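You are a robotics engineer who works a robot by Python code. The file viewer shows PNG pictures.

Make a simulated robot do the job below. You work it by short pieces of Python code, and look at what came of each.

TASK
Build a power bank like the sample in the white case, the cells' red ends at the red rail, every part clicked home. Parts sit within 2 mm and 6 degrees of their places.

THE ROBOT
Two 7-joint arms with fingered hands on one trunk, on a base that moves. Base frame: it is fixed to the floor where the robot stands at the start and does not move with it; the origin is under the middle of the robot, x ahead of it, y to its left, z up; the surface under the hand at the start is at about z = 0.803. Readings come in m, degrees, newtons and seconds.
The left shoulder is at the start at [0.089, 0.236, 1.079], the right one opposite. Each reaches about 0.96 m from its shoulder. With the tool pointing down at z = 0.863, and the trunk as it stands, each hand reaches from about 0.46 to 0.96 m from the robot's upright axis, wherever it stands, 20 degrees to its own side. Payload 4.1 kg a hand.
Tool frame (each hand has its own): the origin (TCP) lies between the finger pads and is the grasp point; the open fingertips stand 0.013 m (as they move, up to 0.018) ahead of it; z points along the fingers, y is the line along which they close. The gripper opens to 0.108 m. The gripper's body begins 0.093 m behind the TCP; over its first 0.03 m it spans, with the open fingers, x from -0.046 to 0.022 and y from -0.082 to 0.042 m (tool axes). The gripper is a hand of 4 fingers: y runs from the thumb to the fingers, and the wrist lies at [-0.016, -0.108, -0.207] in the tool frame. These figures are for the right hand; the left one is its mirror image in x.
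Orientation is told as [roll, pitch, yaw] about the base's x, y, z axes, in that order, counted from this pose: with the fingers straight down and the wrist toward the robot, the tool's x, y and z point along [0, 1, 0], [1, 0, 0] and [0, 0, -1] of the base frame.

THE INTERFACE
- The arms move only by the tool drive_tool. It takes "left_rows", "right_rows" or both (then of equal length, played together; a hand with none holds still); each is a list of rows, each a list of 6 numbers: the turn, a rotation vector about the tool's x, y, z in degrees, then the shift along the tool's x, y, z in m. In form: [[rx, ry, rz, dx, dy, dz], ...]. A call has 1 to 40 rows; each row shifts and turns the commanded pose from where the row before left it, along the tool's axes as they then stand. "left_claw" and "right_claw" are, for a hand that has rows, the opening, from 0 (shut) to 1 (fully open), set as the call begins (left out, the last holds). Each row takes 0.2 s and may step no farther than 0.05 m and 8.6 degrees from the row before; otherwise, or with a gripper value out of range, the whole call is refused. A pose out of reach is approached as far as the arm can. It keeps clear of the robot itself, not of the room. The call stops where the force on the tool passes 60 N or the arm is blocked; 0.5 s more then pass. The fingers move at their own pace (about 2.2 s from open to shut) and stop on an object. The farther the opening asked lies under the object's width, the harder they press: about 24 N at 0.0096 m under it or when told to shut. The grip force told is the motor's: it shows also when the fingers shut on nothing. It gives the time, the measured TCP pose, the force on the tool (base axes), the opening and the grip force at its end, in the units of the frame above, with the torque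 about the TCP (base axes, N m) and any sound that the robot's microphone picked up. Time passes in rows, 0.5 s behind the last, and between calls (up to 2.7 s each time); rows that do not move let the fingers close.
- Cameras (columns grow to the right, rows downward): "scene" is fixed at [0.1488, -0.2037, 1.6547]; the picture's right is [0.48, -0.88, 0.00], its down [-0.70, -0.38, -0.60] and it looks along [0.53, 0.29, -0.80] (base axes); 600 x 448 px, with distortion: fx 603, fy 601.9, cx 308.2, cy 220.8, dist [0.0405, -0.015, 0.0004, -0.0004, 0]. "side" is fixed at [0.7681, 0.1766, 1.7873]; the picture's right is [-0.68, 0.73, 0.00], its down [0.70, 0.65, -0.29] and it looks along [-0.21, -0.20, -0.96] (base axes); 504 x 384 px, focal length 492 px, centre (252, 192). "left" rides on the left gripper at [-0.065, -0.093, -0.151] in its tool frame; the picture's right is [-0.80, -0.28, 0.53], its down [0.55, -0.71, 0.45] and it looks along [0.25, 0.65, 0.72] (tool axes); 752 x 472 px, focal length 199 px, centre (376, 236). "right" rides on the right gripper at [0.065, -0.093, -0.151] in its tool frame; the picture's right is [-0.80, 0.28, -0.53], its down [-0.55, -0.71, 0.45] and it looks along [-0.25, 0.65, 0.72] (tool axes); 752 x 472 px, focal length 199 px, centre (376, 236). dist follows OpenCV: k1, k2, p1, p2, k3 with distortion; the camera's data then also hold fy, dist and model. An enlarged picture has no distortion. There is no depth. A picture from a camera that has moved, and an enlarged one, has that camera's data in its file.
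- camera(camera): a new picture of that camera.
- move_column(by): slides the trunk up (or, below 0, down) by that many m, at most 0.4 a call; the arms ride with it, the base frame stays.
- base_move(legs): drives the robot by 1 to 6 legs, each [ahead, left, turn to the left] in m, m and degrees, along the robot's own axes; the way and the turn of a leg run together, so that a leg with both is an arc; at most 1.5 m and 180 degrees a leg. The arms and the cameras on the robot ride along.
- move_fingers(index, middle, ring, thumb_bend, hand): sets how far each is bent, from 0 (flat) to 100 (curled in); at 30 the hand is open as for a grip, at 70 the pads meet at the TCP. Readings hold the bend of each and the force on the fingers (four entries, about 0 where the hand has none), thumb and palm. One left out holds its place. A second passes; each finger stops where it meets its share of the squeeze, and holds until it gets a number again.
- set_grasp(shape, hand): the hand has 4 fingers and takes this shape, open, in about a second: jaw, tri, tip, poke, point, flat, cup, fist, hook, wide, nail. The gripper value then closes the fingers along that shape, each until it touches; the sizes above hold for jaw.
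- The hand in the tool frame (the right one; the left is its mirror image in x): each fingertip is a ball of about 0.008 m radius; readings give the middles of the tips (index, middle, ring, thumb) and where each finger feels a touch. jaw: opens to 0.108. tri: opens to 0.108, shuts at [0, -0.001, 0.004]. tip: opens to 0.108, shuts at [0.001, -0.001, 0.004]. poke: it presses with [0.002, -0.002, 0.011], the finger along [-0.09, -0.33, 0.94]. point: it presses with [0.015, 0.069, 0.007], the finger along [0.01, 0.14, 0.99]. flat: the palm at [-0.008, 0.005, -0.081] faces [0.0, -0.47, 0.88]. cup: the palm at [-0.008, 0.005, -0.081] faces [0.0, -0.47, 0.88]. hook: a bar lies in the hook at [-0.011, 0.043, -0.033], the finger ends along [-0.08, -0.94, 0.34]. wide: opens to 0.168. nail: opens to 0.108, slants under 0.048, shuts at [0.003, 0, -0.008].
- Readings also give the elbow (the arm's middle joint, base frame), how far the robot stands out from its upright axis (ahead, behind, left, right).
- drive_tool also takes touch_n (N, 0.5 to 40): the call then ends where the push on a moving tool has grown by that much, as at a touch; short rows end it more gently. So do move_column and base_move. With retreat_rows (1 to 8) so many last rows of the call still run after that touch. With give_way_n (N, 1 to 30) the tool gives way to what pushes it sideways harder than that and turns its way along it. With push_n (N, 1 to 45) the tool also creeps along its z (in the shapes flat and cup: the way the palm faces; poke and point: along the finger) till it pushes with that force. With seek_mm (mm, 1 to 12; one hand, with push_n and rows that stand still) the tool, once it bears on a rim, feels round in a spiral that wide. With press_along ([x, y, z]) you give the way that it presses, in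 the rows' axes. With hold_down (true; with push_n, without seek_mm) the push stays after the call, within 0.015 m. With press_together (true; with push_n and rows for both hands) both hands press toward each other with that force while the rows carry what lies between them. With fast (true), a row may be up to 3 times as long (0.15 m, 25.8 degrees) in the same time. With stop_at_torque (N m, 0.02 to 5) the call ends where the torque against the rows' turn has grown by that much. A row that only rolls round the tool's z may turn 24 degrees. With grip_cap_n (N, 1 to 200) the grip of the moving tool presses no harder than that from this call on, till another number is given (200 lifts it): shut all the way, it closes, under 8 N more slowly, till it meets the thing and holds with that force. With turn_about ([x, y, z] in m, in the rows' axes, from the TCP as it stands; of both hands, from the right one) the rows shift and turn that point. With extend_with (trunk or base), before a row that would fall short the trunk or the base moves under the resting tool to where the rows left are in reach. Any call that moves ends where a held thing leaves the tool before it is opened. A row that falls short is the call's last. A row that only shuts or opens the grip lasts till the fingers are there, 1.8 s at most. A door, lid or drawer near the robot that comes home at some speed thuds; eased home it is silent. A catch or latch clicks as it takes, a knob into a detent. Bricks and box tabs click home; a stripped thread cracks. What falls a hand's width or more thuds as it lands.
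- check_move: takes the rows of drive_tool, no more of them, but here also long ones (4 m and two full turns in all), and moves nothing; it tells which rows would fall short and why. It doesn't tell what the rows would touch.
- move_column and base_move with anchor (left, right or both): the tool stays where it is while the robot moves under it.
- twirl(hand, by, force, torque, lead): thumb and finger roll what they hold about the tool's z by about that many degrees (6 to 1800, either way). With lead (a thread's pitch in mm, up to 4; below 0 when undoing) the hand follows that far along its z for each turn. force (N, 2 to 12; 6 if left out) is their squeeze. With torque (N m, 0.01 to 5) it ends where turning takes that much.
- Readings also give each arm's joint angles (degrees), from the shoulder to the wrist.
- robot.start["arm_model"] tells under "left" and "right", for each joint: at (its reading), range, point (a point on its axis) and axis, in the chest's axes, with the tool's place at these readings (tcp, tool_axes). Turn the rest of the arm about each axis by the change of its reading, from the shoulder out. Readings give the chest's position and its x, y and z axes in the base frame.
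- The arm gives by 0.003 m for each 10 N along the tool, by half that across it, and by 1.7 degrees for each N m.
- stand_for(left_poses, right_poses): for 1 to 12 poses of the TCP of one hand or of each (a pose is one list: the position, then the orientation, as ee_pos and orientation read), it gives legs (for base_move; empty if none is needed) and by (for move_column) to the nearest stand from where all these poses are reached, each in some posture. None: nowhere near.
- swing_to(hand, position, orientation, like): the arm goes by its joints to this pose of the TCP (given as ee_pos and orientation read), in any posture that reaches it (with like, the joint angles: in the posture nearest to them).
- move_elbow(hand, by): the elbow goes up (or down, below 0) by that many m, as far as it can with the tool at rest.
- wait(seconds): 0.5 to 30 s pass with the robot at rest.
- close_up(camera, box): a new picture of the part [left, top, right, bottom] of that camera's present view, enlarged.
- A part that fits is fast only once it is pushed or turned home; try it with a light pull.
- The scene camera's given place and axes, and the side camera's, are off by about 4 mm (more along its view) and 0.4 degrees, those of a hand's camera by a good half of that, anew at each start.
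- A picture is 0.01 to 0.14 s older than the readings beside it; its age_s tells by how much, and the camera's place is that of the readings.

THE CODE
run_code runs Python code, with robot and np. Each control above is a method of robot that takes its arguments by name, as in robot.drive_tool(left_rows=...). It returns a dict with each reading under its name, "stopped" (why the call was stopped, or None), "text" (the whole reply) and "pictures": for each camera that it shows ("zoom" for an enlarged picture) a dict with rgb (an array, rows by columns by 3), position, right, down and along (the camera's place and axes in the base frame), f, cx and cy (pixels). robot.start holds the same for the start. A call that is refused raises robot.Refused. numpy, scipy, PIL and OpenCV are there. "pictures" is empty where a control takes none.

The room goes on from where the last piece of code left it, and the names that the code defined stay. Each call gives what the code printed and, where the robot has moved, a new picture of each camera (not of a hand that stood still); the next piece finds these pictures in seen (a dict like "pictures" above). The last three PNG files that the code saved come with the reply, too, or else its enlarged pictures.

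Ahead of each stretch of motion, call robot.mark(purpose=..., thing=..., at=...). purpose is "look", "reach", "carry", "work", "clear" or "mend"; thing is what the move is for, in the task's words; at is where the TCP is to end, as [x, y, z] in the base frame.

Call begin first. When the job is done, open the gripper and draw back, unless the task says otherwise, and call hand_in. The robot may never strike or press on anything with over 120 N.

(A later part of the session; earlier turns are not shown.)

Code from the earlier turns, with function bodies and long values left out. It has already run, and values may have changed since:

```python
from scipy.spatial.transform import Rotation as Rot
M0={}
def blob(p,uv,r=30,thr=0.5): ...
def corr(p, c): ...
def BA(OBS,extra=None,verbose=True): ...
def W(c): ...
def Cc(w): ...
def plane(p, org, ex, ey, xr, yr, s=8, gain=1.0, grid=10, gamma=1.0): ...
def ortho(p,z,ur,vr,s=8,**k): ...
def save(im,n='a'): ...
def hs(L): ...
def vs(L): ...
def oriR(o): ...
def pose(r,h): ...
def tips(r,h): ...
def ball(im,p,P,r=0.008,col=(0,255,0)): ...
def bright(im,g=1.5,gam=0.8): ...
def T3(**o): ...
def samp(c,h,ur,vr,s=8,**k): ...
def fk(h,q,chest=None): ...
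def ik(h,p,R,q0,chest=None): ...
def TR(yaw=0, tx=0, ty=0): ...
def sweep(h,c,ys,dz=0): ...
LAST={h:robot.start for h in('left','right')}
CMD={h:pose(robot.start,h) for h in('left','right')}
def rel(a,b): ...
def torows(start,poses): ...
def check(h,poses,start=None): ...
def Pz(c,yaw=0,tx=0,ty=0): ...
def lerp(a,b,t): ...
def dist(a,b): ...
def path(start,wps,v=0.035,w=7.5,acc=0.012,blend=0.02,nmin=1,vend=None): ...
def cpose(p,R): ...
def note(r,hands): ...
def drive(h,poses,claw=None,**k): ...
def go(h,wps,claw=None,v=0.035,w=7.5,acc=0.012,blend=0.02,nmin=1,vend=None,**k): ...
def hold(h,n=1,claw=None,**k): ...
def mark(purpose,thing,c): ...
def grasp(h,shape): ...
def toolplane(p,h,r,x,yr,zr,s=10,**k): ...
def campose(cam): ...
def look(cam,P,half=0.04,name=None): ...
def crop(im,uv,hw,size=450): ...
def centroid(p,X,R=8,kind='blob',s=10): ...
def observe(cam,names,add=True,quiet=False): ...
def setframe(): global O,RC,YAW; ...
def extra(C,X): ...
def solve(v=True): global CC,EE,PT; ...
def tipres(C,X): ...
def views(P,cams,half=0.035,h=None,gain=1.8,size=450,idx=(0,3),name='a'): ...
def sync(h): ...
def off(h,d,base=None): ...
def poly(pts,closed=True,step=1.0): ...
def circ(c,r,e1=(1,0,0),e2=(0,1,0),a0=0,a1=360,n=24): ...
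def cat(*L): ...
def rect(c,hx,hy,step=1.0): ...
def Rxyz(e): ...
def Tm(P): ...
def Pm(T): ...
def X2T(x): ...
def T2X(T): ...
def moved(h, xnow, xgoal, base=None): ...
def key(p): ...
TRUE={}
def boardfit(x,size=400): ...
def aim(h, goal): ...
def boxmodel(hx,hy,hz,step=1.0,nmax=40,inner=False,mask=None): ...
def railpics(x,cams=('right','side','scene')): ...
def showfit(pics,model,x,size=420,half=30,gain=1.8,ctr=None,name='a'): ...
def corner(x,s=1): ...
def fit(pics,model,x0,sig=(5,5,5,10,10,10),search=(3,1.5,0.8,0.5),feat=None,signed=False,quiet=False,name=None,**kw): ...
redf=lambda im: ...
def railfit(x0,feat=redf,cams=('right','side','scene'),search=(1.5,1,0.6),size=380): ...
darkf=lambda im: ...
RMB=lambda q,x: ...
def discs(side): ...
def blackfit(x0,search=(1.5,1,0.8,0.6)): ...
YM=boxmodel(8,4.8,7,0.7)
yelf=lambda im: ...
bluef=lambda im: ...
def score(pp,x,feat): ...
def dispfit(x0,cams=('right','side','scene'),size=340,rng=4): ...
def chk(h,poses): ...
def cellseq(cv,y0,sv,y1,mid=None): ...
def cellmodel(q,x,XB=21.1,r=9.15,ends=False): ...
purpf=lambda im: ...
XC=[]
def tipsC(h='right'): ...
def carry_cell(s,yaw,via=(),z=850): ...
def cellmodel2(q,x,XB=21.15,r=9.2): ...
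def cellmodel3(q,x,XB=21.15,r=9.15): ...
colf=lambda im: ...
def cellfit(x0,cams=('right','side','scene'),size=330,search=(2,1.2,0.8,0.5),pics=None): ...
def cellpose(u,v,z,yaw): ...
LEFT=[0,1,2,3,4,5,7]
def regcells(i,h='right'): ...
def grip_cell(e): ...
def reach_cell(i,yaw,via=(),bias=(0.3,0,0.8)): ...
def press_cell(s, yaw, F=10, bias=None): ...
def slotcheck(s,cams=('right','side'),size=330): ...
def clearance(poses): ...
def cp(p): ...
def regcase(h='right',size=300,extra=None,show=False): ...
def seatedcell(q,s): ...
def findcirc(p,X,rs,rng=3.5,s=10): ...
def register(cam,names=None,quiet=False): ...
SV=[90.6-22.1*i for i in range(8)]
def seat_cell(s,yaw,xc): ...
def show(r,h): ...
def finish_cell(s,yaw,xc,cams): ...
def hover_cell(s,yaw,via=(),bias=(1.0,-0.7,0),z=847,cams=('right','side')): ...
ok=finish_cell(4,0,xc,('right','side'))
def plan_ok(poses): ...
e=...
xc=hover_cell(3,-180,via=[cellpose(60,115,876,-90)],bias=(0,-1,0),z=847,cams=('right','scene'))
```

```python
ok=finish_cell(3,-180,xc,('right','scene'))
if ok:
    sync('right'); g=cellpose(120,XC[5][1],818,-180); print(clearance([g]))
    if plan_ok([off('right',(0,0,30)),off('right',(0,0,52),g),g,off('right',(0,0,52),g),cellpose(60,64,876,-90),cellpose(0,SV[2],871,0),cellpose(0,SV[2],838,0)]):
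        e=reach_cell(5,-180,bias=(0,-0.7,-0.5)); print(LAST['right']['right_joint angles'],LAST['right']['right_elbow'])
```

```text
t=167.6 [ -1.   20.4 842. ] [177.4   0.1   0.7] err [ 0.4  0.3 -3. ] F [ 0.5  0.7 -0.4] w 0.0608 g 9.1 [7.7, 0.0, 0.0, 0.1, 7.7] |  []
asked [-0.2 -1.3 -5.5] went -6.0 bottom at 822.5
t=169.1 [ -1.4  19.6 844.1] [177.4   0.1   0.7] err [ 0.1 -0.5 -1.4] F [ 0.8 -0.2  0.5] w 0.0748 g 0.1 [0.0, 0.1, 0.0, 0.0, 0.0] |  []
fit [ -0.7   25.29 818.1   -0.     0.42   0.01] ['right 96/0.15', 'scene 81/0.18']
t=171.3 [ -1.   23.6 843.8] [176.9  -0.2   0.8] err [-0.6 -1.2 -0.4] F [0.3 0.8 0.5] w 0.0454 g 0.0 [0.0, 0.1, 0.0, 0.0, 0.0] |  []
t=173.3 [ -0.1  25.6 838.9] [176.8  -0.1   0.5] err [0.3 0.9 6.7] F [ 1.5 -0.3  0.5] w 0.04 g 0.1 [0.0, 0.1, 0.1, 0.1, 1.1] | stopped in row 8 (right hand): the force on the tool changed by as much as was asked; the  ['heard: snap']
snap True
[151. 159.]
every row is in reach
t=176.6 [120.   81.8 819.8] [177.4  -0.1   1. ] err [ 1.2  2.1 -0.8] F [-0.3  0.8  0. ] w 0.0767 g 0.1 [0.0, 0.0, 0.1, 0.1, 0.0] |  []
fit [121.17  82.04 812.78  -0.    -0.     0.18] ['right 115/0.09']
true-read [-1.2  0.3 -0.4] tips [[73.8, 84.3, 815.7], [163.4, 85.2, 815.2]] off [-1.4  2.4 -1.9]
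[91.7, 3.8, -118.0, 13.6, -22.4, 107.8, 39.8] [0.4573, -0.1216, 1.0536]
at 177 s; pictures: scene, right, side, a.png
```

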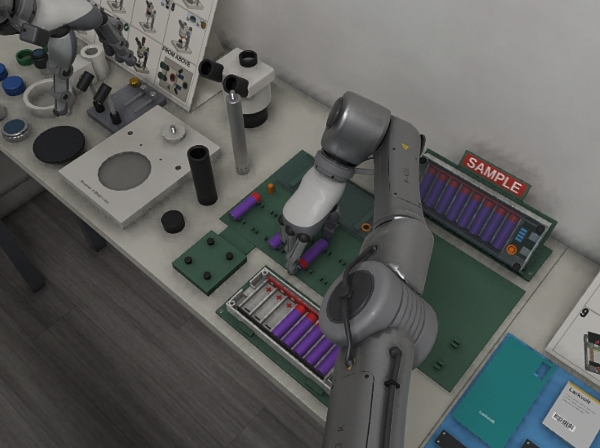

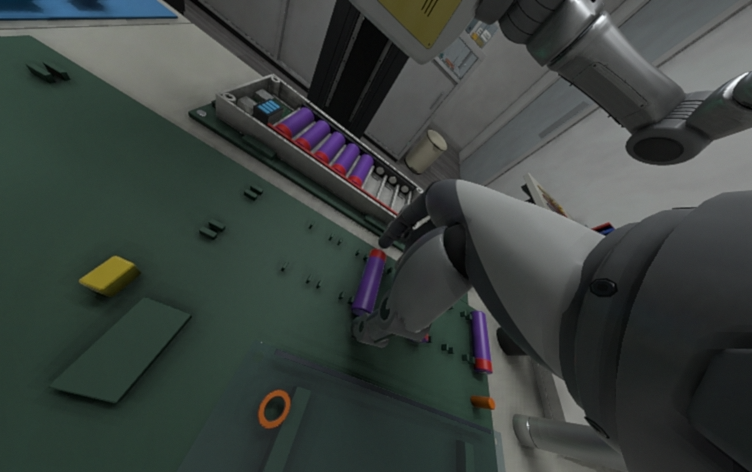

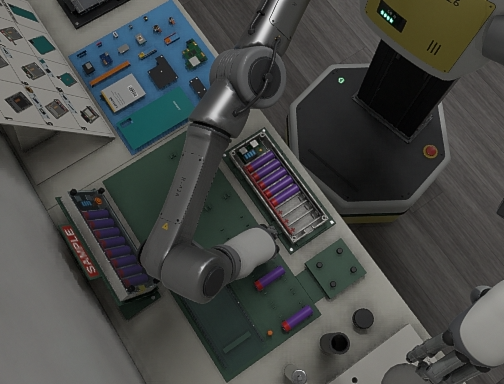

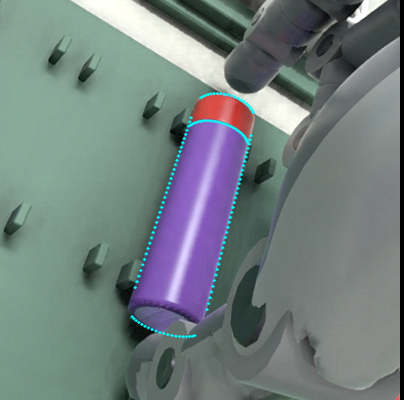

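```python
MK=['p%d'%i for i in range(3)]+['n%d'%i for i in range(3)]+['dNL','dNR','dFL','dFR','bNL','bNR','bFL','bFR']
grip_cell(e*0.75); LEFT.remove(5)
xc=hover_cell(2,0,via=[cellpose(60,64,876,-90)],bias=(0.5,-0.3,0),z=848.5)
print(LAST['right']['right_joint angles'],LAST['right']['right_elbow'])
```

```text
t=178.2 [121.8  80.4 820.5] [177.4  -0.1   1. ] err [ 2.   2.4 -1.5] F [-0.4  0.1  0.8] w 0.0611 g 8.6 [8.1, 0.1, 0.0, 0.0, 8.1] |  []
t=184.9 [ -1.4  45.5 852. ] [-2.9  0.1 -0.8] err [-3.2 -2.5  0. ] F [-0.1 -0.6  0.2] w 0.0606 g 9.1 [7.9, 0.0, 0.0, 0.0, 8.0] |  []
reg p0 p1 p2 n0 n1 dNR bNR bFR drop ['dFL', 'dNL', 'bNL', 'bFL'] rms 0.06 true [ -1.   45.3 852.5] [-3.   0.2 -0.9] true-read [ 0.44 -0.2   0.41]
tips [[35.9, 43.7, 848.9], [-39.5, 44.1, 849.0]] slot 46.4
fit [ -3.42  43.15 843.33  -0.     1.31  -0.19] ['right 112/0.08', 'side 47/0.06']
[127.3, 20.4, -115.2, 105.9, -97.9, 61.4, -52.5] [0.4019, -0.1569, 1.3108]
at 185 s; pictures: scene, right, side, a.png
```

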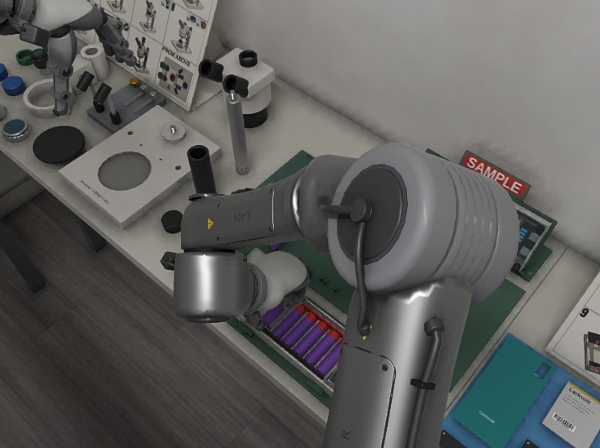

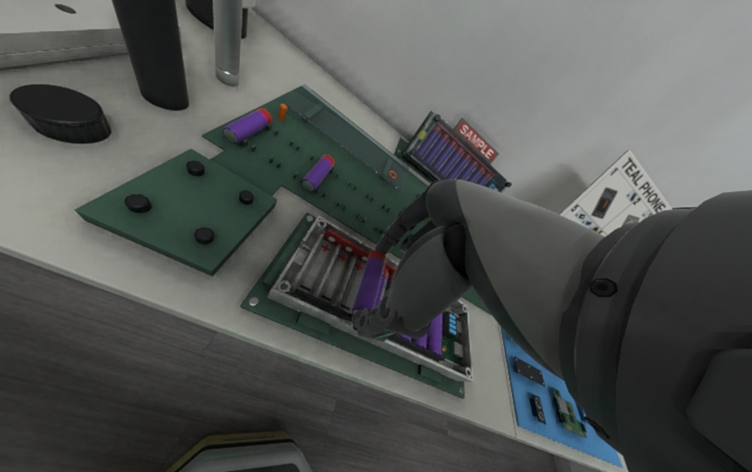

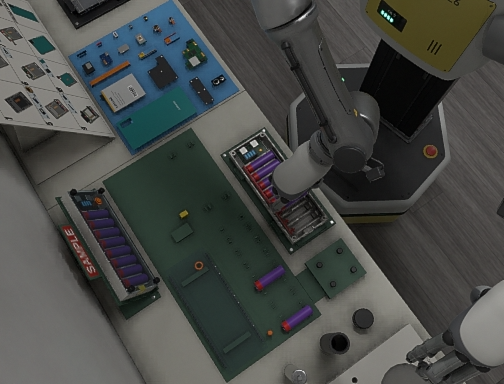

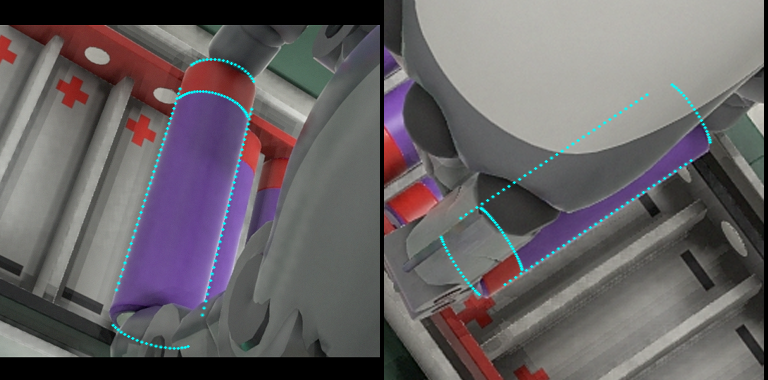

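```python
def align_cell(s,xc,cams):
    d=np.array([-xc[0],SV[s]-xc[1],839.3-xc[2]])
    go('right',[off('right',d)],v=0.003,acc=0.003)
    register('right',quiet=True)
    return cellfit(xc+np.r_[d,0,0,0],cams=cams,size=300,search=(1.5,1.2,0.8,0.5))
xc=align_cell(2,xc,('right','side'))
if abs(xc[0])<1.6:
    ok=finish_cell(2,0,xc,('right','side'))
    if ok:
        e=reach_cell(3,0); print(LAST['right']['right_joint angles'],LAST['right']['right_elbow'])
```

```text
t=185.9 [  2.2  48.4 847.4] [-2.9  0.1 -0.8] err [-2.9 -2.9 -0.5] F [-0.3  0.  -0.4] w 0.0606 g 8.5 [8.1, 0.0, 0.1, 0.0, 8.0] |  []
fit [  0.77  46.65 839.91   0.     1.45  -0.31] ['right 109/0.07', 'side 47/0.06']
t=187.2 [  1.9  49.4 841.6] [-2.9  0.1 -0.8] err [-2.5 -1.7  1.2] F [-0.4  0.2  0. ] w 0.0606 g 9.2 [8.1, 0.0, 0.0, 0.1, 8.2] |  []
asked [-0.8 -0.3 -7.5] went -5.8 bottom at 824.9
t=188.7 [  1.9  49.2 841.7] [-2.9  0.1 -0.8] err [-2.5 -1.8  0.8] F [-0.4  0.2 -0.4] w 0.0729 g 0.1 [0.0, 0.0, 0.1, 0.0, 0.0] |  []
fit [  0.47  46.94 818.74  -0.    -0.08   0.48] ['right 80/0.07', 'side 61/0.07']
t=189.8 [  4.9  44.9 843.6] [-2.9  0.1 -0.8] err [ 1.1 -0.9 -0.7] F [ 1.  -0.1  0.2] w 0.0441 g 1.4 [0.0, 0.1, 0.0, 0.1, 0.1] |  []
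t=191.8 [  4.   45.9 840.5] [-2.9  0.2 -0.7] err [0.2 0.2 8.2] F [-0.7  0.9  4.9] w 0.038 g 0.2 [0.0, 0.0, 0.0, 0.0, 4.0] | stopped in row 8 (right hand): the force on the tool changed by as much as was asked; the  ['heard: snap']
snap True
t=195.0 [120.1 147.6 820. ] [-2.4 -0.1 -0.8] err [-1.5  0.2 -1.9] F [ 0.1 -0.3 -0.3] w 0.0747 g 0.1 [0.1, 0.1, 0.1, 0.0, 0.0] |  []
fit [120.87 145.77 812.77  -0.02   0.89   0.03] ['right 229/0.09']
true-read [-0.9 -0.3 -0.4] tips [[164.4, 145.7, 816.6], [74.5, 143.9, 816.3]] off [-0.5 -0.7 -0.9]
[115.6, 10.8, -116.0, 69.9, -91.4, 58.7, -78.6] [0.436, -0.1157, 1.2193]
at 195 s; pictures: scene, right, side, a.png
```

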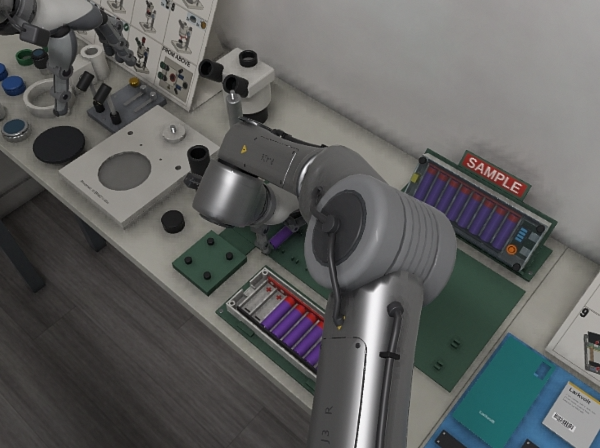

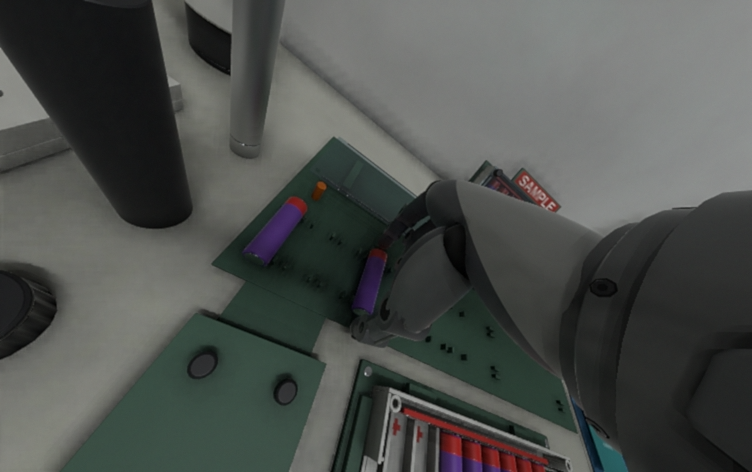

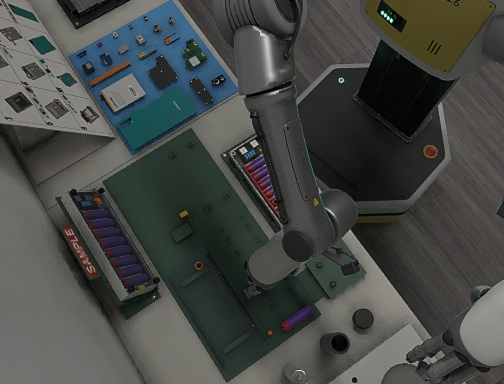

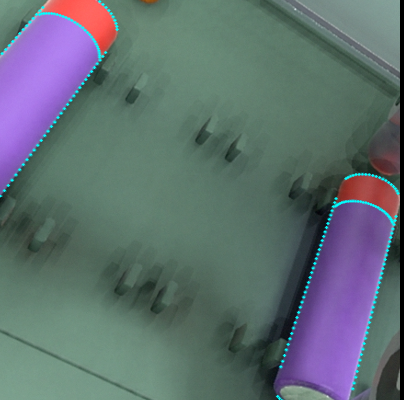

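```python
MK=['p0','p1','n0','n1','dNL','dNR','dFL','dFR','bNL','bNR','bFL','bFR']
grip_cell(e*0.75); LEFT.remove(3)
xc=hover_cell(1,0,bias=(0.7,-0.3,0),z=848,cams=('right','side','scene'))
```

```text
t=197.3 [120.  147.  821.1] [-2.4 -0.1 -0.9] err [-1.6 -0.4 -0.8] F [-0.1 -0.2  1.1] w 0.061 g 9.1 [7.6, 0.0, 0.0, 0.0, 7.6] |  []
t=200.6 [  3.1  70.4 850.9] [-2.9 -0.3 -0.8] err [ 1.2  0.3 -0.6] F [-0.5 -0.1 -0.4] w 0.061 g 9.2 [7.1, 0.1, 0.0, 0.0, 7.4] |  []
reg n1 dNL dFL bNL bNR bFL bFR drop ['p0', 'n0'] rms 0.06 true [  2.1  70.9 850.8] [-3.  -0.3 -0.9] true-read [-0.97  0.5  -0.16]
tips [[37.9, 68.8, 847.7], [-37.2, 69.2, 847.7]] slot 68.5
fit [  1.19  68.91 841.67  -0.     1.46  -0.08] ['right 110/0.06', 'side 38/0.17', 'scene 29/0.36']
at 201 s; pictures: scene, right, side, a.png
```

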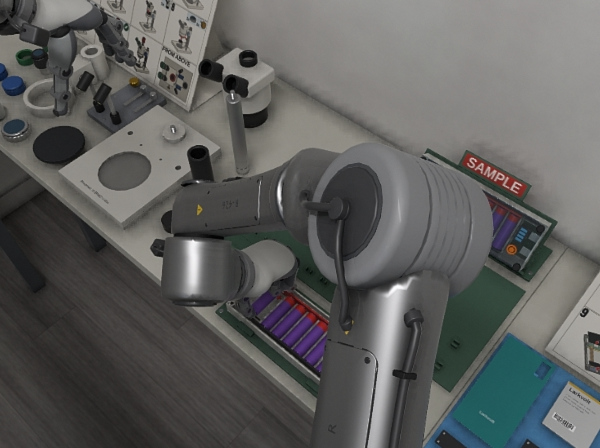

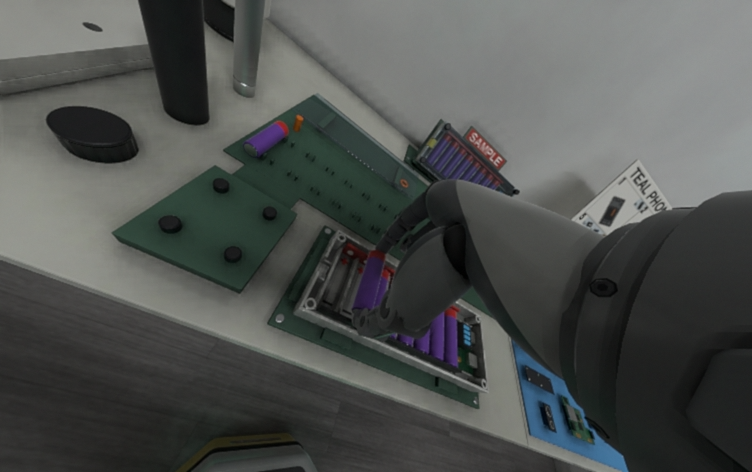

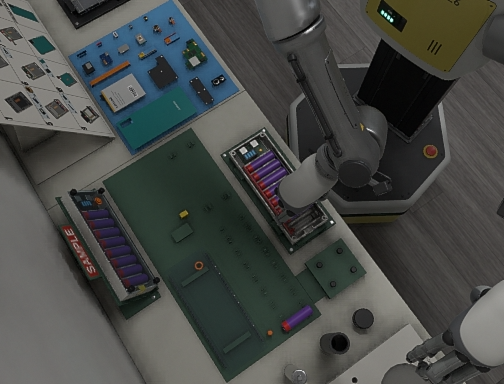

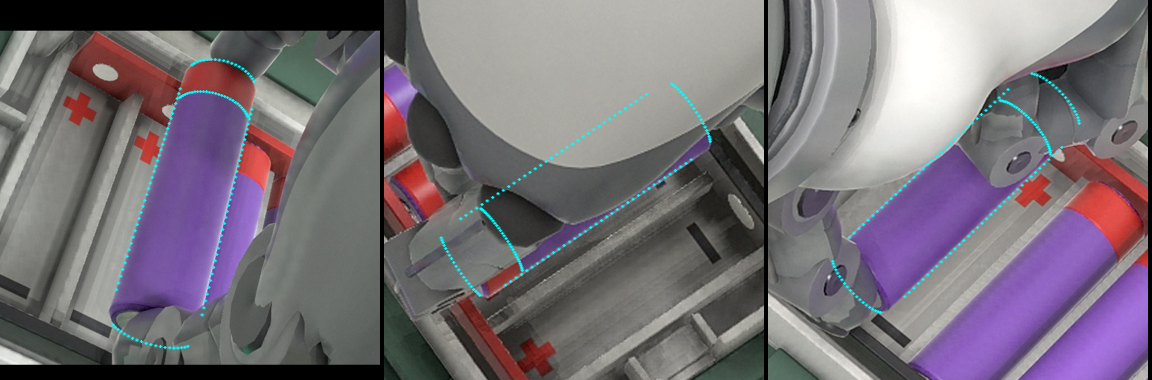

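```python
ok=finish_cell(1,0,xc,('right','side','scene'))
def tippose(u,v,z,yaw,mid=(0.0003,-0.0015,0.0033),skew=0,pitch=-3):
    R=TR(yaw+skew)@Rot.from_euler('x',pitch,degrees=True).as_matrix()
    return (W((u,v,z))-R@np.array(mid),R)
if ok:
    sync('right'); g=tippose(189.7,-59.5,830,-91); g2=tippose(0,111,828,-90)
    if plan_ok([off('right',(0,0,30)),off('right',(0,0,40),g),off('right',(0,0,-15),g),off('right',(0,0,40),g),off('right',(0,0,40),g2),g2]):
        mark('reach','yellow part',Cc(g[0])-[0,0,15])
        r=go('right',[off('right',(0,0,30)),off('right',(0,0,40),g),g],claw=0.145,v=0.033,w=8.2,acc=0.009,blend=[0.02,0.03],vend=0.004)
        print(r['right_fingertips'],r['right_joint angles'])
        register('right',MK+['ring']); print(tipsC())
        V=views(W((191.7,-59,818)),['right','side','scene'],0.035,'right',size=380)
```

```text
t=202.1 [  2.2  71.3 842.1] [-2.8 -0.3 -0.8] err [1.4 1.5 0.1] F [0.6 0.2 0.9] w 0.061 g 9.0 [7.1, 0.1, 0.0, 0.0, 8.1] |  []
asked [-1.2 -0.4 -9.5] went -8.8 bottom at 823.7
t=203.6 [  2.2  71.3 842.1] [-2.8 -0.3 -0.8] err [ 1.4  1.5 -0.4] F [ 0.1 -0.6  0.8] w 0.0741 g 0.1 [0.0, 0.1, 0.0, 0.0, 0.0] |  []
fit [  0.66  69.17 819.7    0.     0.22  -0.36] ['right 51/0.25', 'side 49/0.11', 'scene 42/0.26']
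t=204.7 [  1.8  68.8 843. ] [-2.9  0.  -1.1] err [-0.5  0.6 -1.7] F [0.4 0.2 0.4] w 0.0422 g 3.0 [0.0, 0.0, 0.0, 0.0, 0.0] |  []
t=206.6 [  3.   68.1 840.3] [-2.9  0.  -1. ] err [ 0.7 -0.2  7.6] F [ 0.8 -0.3  1.3] w 0.0388 g 0.1 [0.0, 0.0, 0.0, 0.1, 1.3] | stopped in row 7 (right hand): the force on the tool changed by as much as was asked; the  ['heard: snap']
snap True
every row is in reach
t=210.6 [187.7 -61.1 831.4] [-90.9  -2.8   0.3] err [-1.7 -0.2 -1.9] F [-0.  -0.3 -0.6] w 0.0162 g 0.1 [0.1, 0.1, 0.0, 0.1, 0.0] |  []
[[0.0004, 0.0151, 0.0035], [-0.0103, -0.004, -0.0511], [-0.0266, -0.0086, -0.0585], [-0.0004, -0.0171, 0.0032]] [107.4, 17.5, -127.3, 50.6, -62.7, 95.8, -37.6]
reg bFR ring drop [] rms 0.01 true [188.1 -61.4 831.3] [-90.9  -2.8   0.3] true-read [ 0.36 -0.34 -0.13]
[[188.2 -76.7 828.6]
 [187.9 -44.5 827.3]]
at 211 s; pictures: scene, right, side, a.png
```

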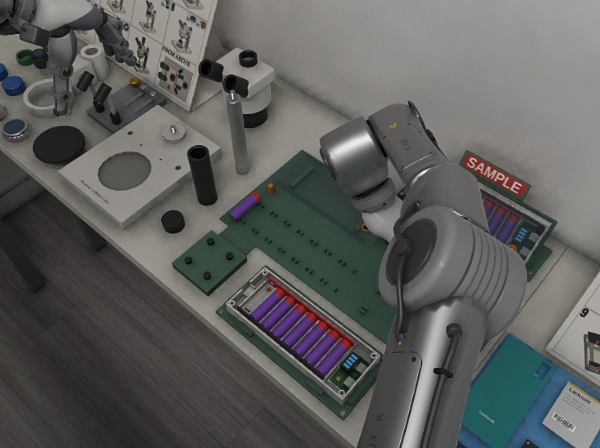

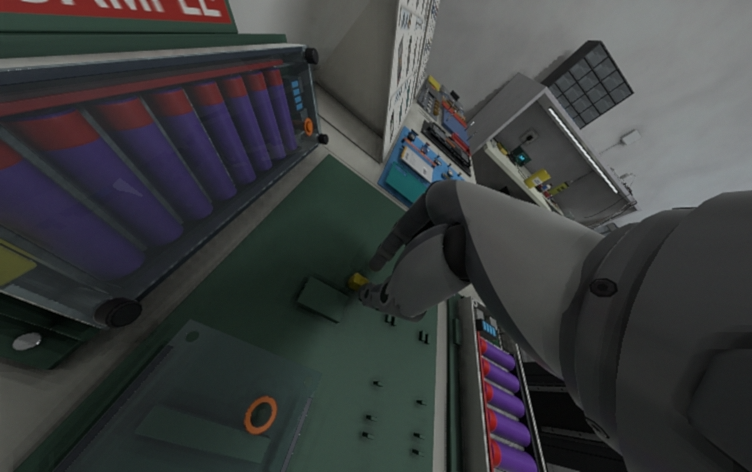

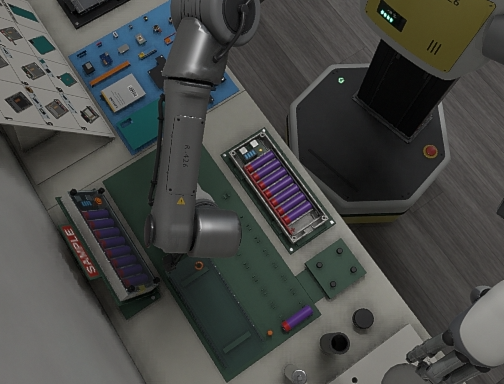

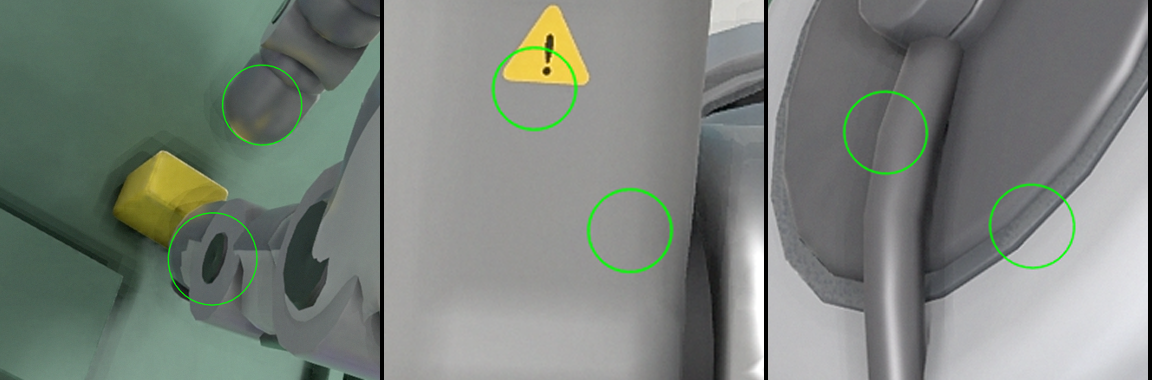

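```python
xy0=np.array([191.7,-59.0,810.55,0,0,-1.2])
x=fit([V['right']],YM,xy0,sig=(2,2,0.02,.02,.02,0.3),search=(2.5,1.5,1,0.6),feat=yelf,signed=True); dd=xy0[:3]-x[:3]
TRUE['right']=off('right',dd,TRUE['right']); print(dd,tipsC())
r=go('right',[aim('right',tippose(189.8,-59.4,815.2,-91,mid=(0,-0.001,0.0033),pitch=-0.8))],v=0.003,acc=0.003,touch_n=2)
register('right',MK+['ring']); p=look('right',W(xy0[:3]),0.02)
x=fit([p],YM,xy0,sig=(2,2,0.02,.02,.02,0.3),search=(2,1.5,1,0.6),feat=yelf,signed=True); TRUE['right']=off('right',xy0[:3]-x[:3],TRUE['right']); print(tipsC())
showfit([p],YM,x,380,25,ctr=[x[:3]])
```

```text
fit [191.8  -58.88 810.55  -0.    -0.    -1.14] ['right 62/0.07']
[-0.09611981 -0.12416494  0.00115392] [[188.1 -76.8 828.6]
 [187.8 -44.6 827.3]]
t=212.0 [191.3 -59.5 819.4] [-90.9  -1.    0. ] err [ 0.1  0.2 -1.2] F [-0.3  0.9 -0.3] w 0.0162 g 0.0 [0.0, 0.0, 0.0, 0.0, 0.0] |  []
reg ring drop [] rms 0.01 true [190.4 -58.8 819.6] [-90.9  -1.    0.1] true-read [-0.93  0.73  0.15]
fit [191.71 -58.74 810.55   0.     0.    -2.44] ['right 51/0.13']
[[190.5 -74.2 816.4]
 [190.3 -42.  816.1]]
at 212 s; pictures: scene, right, side, a.png
```

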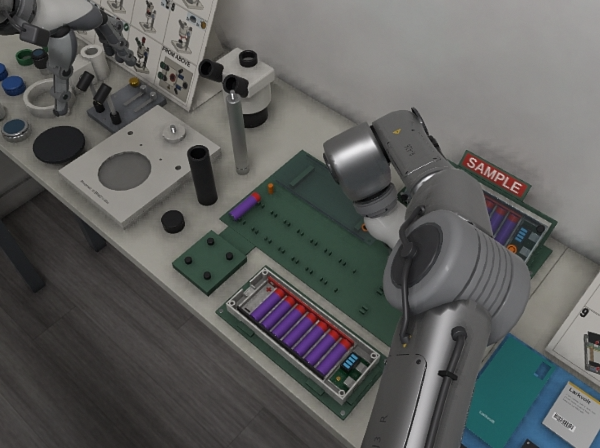

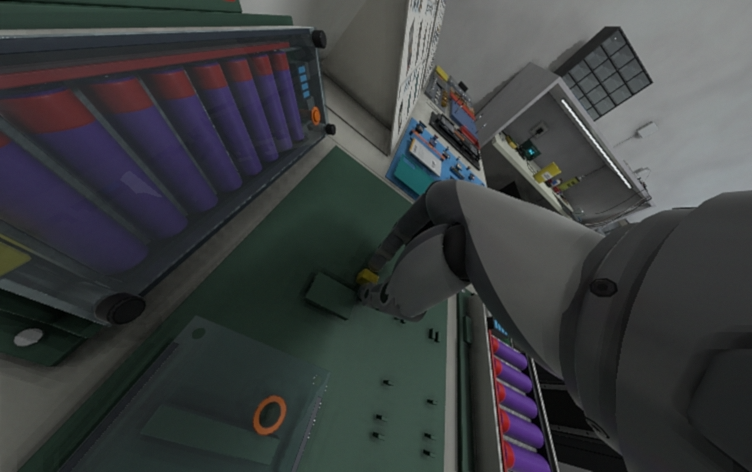

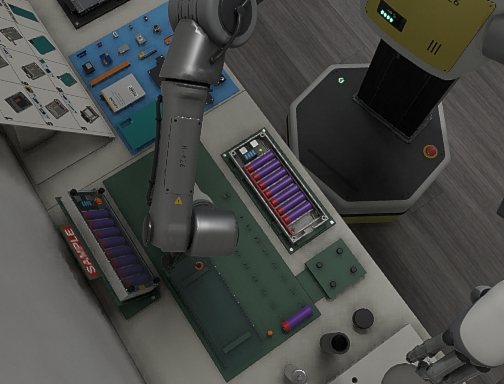

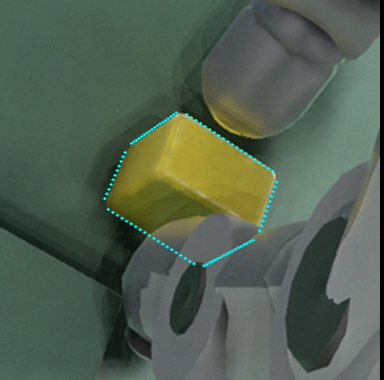

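```python
r=drive('right',[off('right',(0,-0.5,-1.1))]*3,claw=0,grip_cap_n=7); print(r['right_fingertips'])
g=tippose(-0.8,110.6,845,-89.7,mid=(0,-0.001,0.0033),pitch=-0.8)
mark('carry','yellow part',Cc(g[0])-[0,0,18])
r=go('right',[off('right',(0,0,50)),off('right',(0,0,24),g),g],v=0.03,acc=0.007,blend=[0.025,0.02],vend=0.003); print(r['right_fingertips'])
def yelfit(x0,cams=('right','side','scene'),search=(3,2,1.2,0.8,0.5),size=330,sig=(2,2,1.5,3,3,3)):
    pp=[look(c,W(x0[:3]),0.02) for c in cams]; yelfit.pp=pp
    x=fit(pp,YM,x0,sig=sig,search=search,feat=yelf,signed=True); showfit(pp,YM,x,size,22,ctr=[x[:3]]*len(pp)); return x
register('right'); t=tipsC(); print(t)
xy=yelfit(np.r_[t.mean(0)+[1.3,0,-4.5],0,0,0])
```

```text
t=213.0 [190.6 -60.2 818.8] [-90.9  -1.    0. ] err [-0.6  0.  -0.7] F [ 0.1  0.3 -0.4] w 0.0077 g 6.8 [5.4, 0.1, 0.0, 0.0, 5.5] |  []
[[0.0012, 0.009, 0.0043], [-0.0097, -0.0039, -0.0544], [-0.0269, -0.0085, -0.0619], [0.0003, -0.0127, 0.0027]]
t=217.0 [ -0.9 110.5 846.7] [-90.   -0.8   0.4] err [-0.2  0.9 -1.6] F [ 0.2 -0.7  0.2] w 0.006 g 6.4 [6.4, 0.0, 0.1, 0.1, 6.4] |  []
[[0.0012, 0.009, 0.0043], [-0.0089, -0.0033, -0.0632], [-0.027, -0.0046, -0.0694], [0.0003, -0.0127, 0.0027]]
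reg p0 dNL bNR bFL bFR drop [] rms 0.08 true [ -1.5 111.4 847. ] [-90.   -0.8   0.4] true-read [-0.55  0.91  0.29]
[[ -0.3 102.4 842.8]
 [ -1.2 124.1 844.2]]
fit [  0.22 112.29 839.36  -0.79  -0.58  -0.84] ['right 49/0.11', 'side 9/0.06', 'scene 0/9.00']
at 217 s; pictures: scene, right, side, a.png
```

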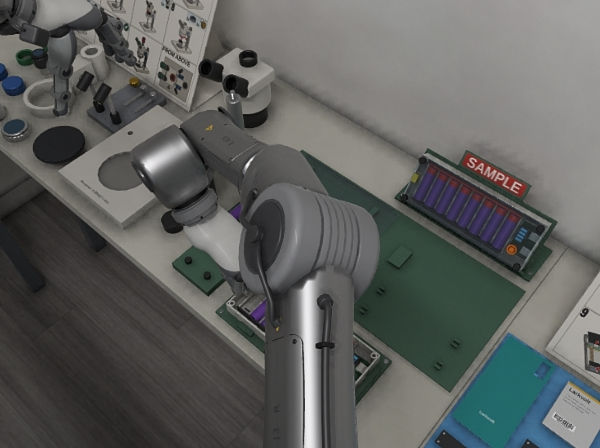

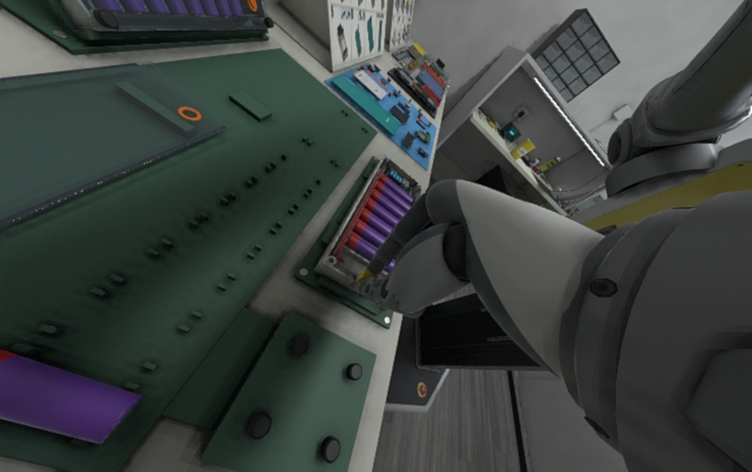

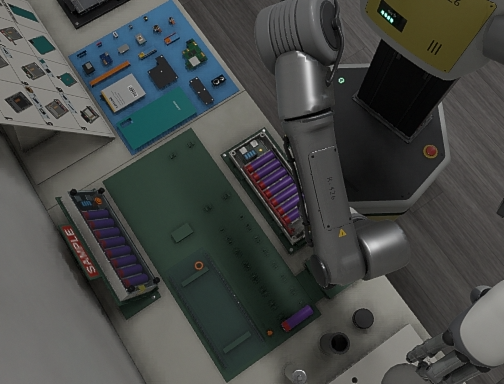

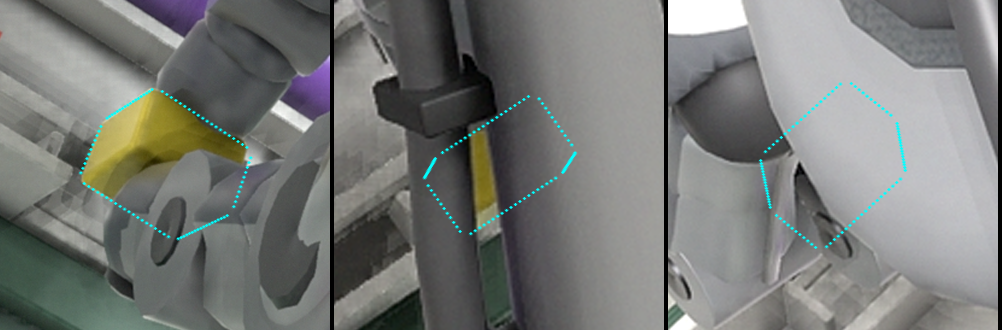

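```python
r=go('right',[off('right',(0,-0.9,-2)),off('right',(0,-0.9,-17.5))],v=0.002,acc=0.003,blend=0.001,touch_n=2)
register('right'); t=tipsC(); print(t)
xy=yelfit(np.r_[t.mean(0)+[0.8,-1,-4.6],0,0,0],search=(2,1.2,0.8,0.5),sig=(2,2,0.5,2,2,2))
```

```text
t=219.4 [ -0.8 107.4 830.5] [-90.   -0.8   0.4] err [-0.1 -1.4 -0.3] F [-0.4  1.2  1.4] w 0.006 g 6.7 [6.3, 0.1, 0.1, 0.0, 6.8] |  []
reg p0 dNL bNR bFL bFR drop [] rms 0.07 true [ -1.3 107.6 831.1] [-90.   -0.8   0.4] true-read [-0.47  0.27  0.57]
[[ -0.3  99.9 827.9]
 [ -1.  120.3 828.2]]
fit [ -1.74 108.61 819.43   2.94   0.24   0.75] ['right 41/0.13', 'side 5/0.04', 'scene 0/9.00']
at 219 s; pictures: scene, right, side, a.png
```

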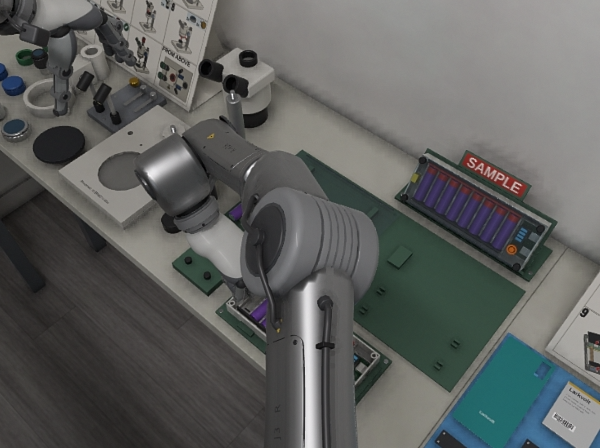

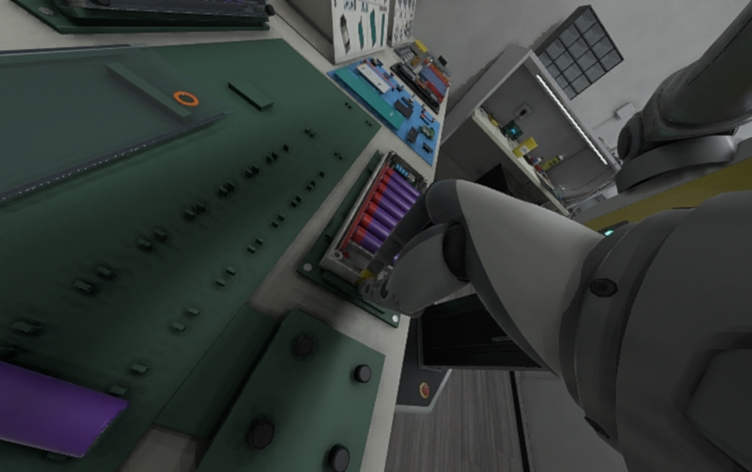

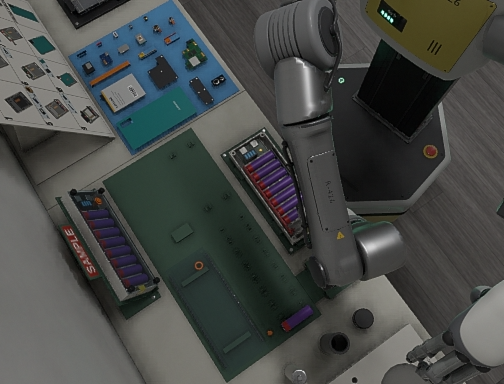

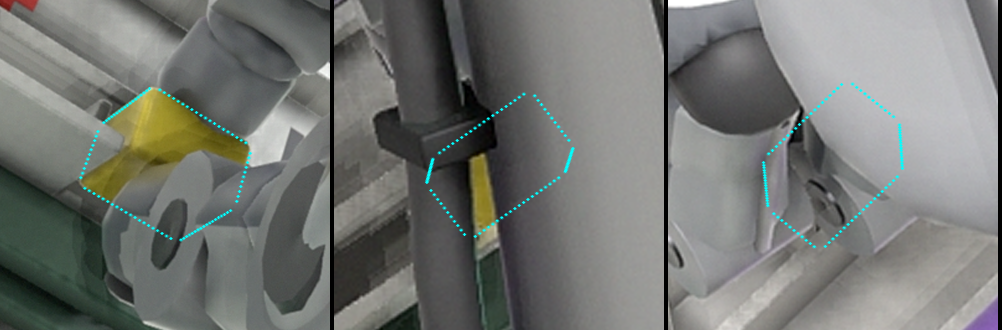

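```python
mark('work','yellow part',Cc(CMD['right'][0])-[0,0,2])
r=go('right',[off('right',(0,0.6,-6))],v=0.001,acc=0.003,touch_n=7)
register('right'); t=tipsC(); print(t)
V=views(W((0,111,823)),['right','side'],0.022,size=400)
```

```text
t=220.9 [ -3.3 108.9 829.5] [-89.9  -0.8   0.3] err [-2.5 -0.5  4.7] F [2.4 1.5 1.7] w 0.0059 g 6.7 [6.8, 0.0, 0.1, 0.0, 7.4] | stopped in row 5 (right hand): the force on the tool changed by as much as was asked; the  ['heard: snap']
reg dNL bFL bFR drop [] rms 0.05 true [ -2.6 109.7 831. ] [-90.   -0.8   0.4] true-read [0.71 0.87 1.45]
[[ -1.5 102.  827.8]
 [ -2.4 122.4 828.1]]
at 221 s; pictures: scene, side, a.png
```

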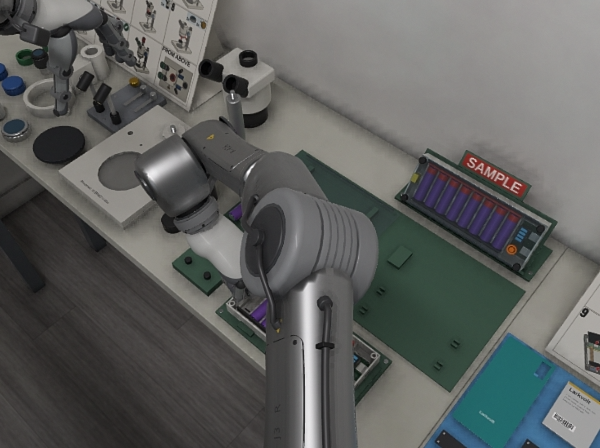

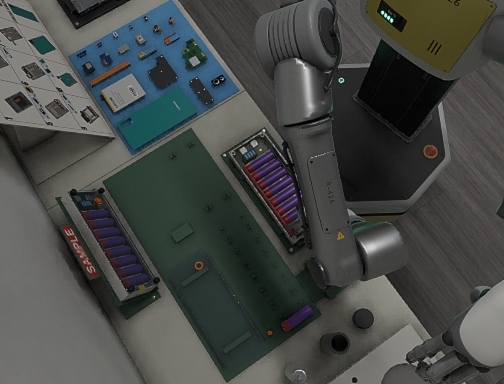

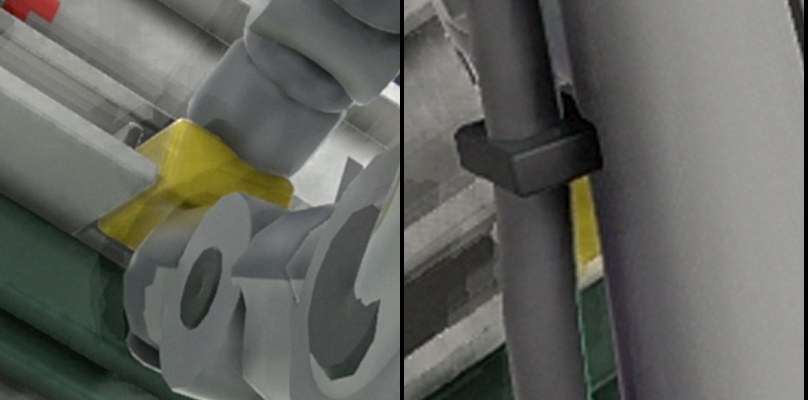

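```python
z0=Cc(pose(LAST['right'],'right')[0])[2]
r=go('right',[off('right',(0.8,0,4))],v=0.001,acc=0.003,touch_n=4)
print('pull: rose %.1f'%(Cc(pose(r,'right')[0])[2]-z0),r['stopped'])
def cylmodel(r,h,top=True,zlo=None):
    # upright cylinder, origin in the middle of its top
    def f(q,x):
        c=(Cc(q['position'])-x[:3])@Rxyz(x[3:]); d=np.hypot(c[0],c[1]); a=np.degrees(np.arctan2(c[1],c[0])); L=[]
        if d>r*1.5:
            b=np.degrees(np.arccos(r/d)); L=[poly([(r*np.cos(t),r*np.sin(t),-0.5),(r*np.cos(t),r*np.sin(t),-h+0.5)],False,0.8) for t in np.radians([a-b,a+b])]
        L.append(circ((0,0,-0.25),r-0.15,a0=a+100,a1=a+266,n=16)); L.append(circ((0,0,-h+0.25),r-0.15,a0=a-80,a1=a+86,n=16))
        return cat(*L)
    return f
BM=cylmodel(4.45,20); orf=lambda im:np.clip((im[...,0]-im[...,2])/(im.sum(2)+15)*200,10,60)*2
xbt=fit([M0[c] for c in('side','scene','right','left')],BM,(178.6,230.9,823.3,0,0,0),sig=(2,2,2,.02,.02,.01),search=(1,0.7,0.5),feat=orf,signed=True)
if r['stopped']:
    mark('clear','yellow part',Cc(CMD['right'][0])+[0,0,35])
    r=drive('right',[off('right',(0,0,-0.3))],claw=0.145)
    sync('right'); g=tippose(178.6,230.9,838,66,mid=(0,-0.001,0.0033),pitch=-0.8); g2=tippose(-18,-88.3,832,60,mid=(0,-0.001,0.0033),pitch=-0.8)
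    wp=[off('right',(0,0,35)),tippose(60,140,880,-10),off('right',(0,0,35),g),g]
    print(clearance(path(CMD['right'],wp,blend=[0.02,0.2,0.03])+[off('right',(0,0,-18),g)]))
    plan_ok(wp+[off('right',(0,0,-18),g),off('right',(0,0,40),g),off('right',(0,0,40),g2),g2,off('right',(0,0,40),g2),cellpose(120,238,870,0),cellpose(120,238,817,0)])
```

```text
t=222.4 [ -1.4 108.8 831.9] [-90.   -0.8   0.4] err [ 1.2 -0.1 -1.6] F [ 0.7 -0.2 -2.5] w 0.0056 g 7.1 [6.4, 0.0, 0.0, 0.0, 5.8] |  []
pull: rose 2.4 None
fit [178.49 230.7  823.63  -0.     0.    -0.  ] ['side 38/0.28', 'scene 74/0.10', 'right 66/0.09', 'left 57/0.16']
at 222 s; pictures: scene, side
```

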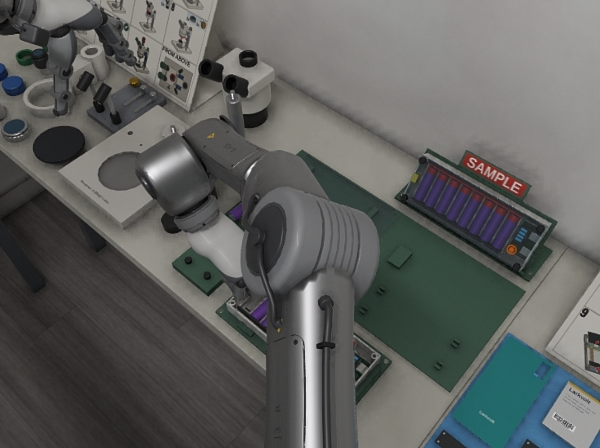

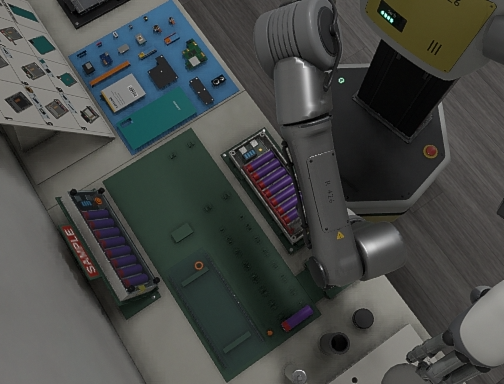

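```python
mark('clear','yellow part',Cc(CMD['right'][0])+[0,0,35])
r=drive('right',[off('right',(0,0,0))],claw=0.145)
register('right'); xy=yelfit(np.array([0,111.2,821,0,0,0]),cams=('right',),search=(2,1.2,0.8,0.5),sig=(0.05,2,2,.3,.3,.3),size=400)
sync('right'); g=tippose(178.5,230.7,838,66,mid=(0,-0.001,0.0033),pitch=-0.8); g2=tippose(-18,-88.3,832,60,mid=(0,-0.001,0.0033),pitch=-0.8)
wp=[off('right',(0,0,35)),tippose(60,140,880,-10),off('right',(0,0,35),g),g]
print(clearance(path(CMD['right'],wp,blend=[0.02,0.2,0.03])+[off('right',(0,0,-18),g)]))
plan_ok(wp+[off('right',(0,0,-18),g),off('right',(0,0,40),g),off('right',(0,0,40),g2),g2,off('right',(0,0,40),g2),cellpose(120,238,870,0),cellpose(120,238,817,0)])
```

```text
t=224.1 [ -1.2 108.2 833.1] [-90.   -0.8   0.4] err [ 1.3 -0.7 -0.4] F [-0.5 -0.4  0.1] w 0.0147 g 0.0 [0.1, 0.1, 0.0, 0.0, 0.0] |  []
reg p0 dNL bNR bFL bFR drop [] rms 0.07 true [ -1.8 109.2 833.6] [-89.9  -1.    0.5] true-read [-0.6   1.04  0.42]
fit [ -0.96 109.55 818.85   0.14   0.05   1.76] ['right 52/0.08']
[36. 68.]
right hand would fall short: row 3, 4, 5, 6, 7 (row 3: joint 7 at its end (1 is at the shoulder); short by 0.015 m and 7.0 degrees; another posture of the arm reaches the last pose; with extend_with the robot looks for a place from which the rows are in reach)
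at 224 s; pictures: scene, right, side, a.png
```

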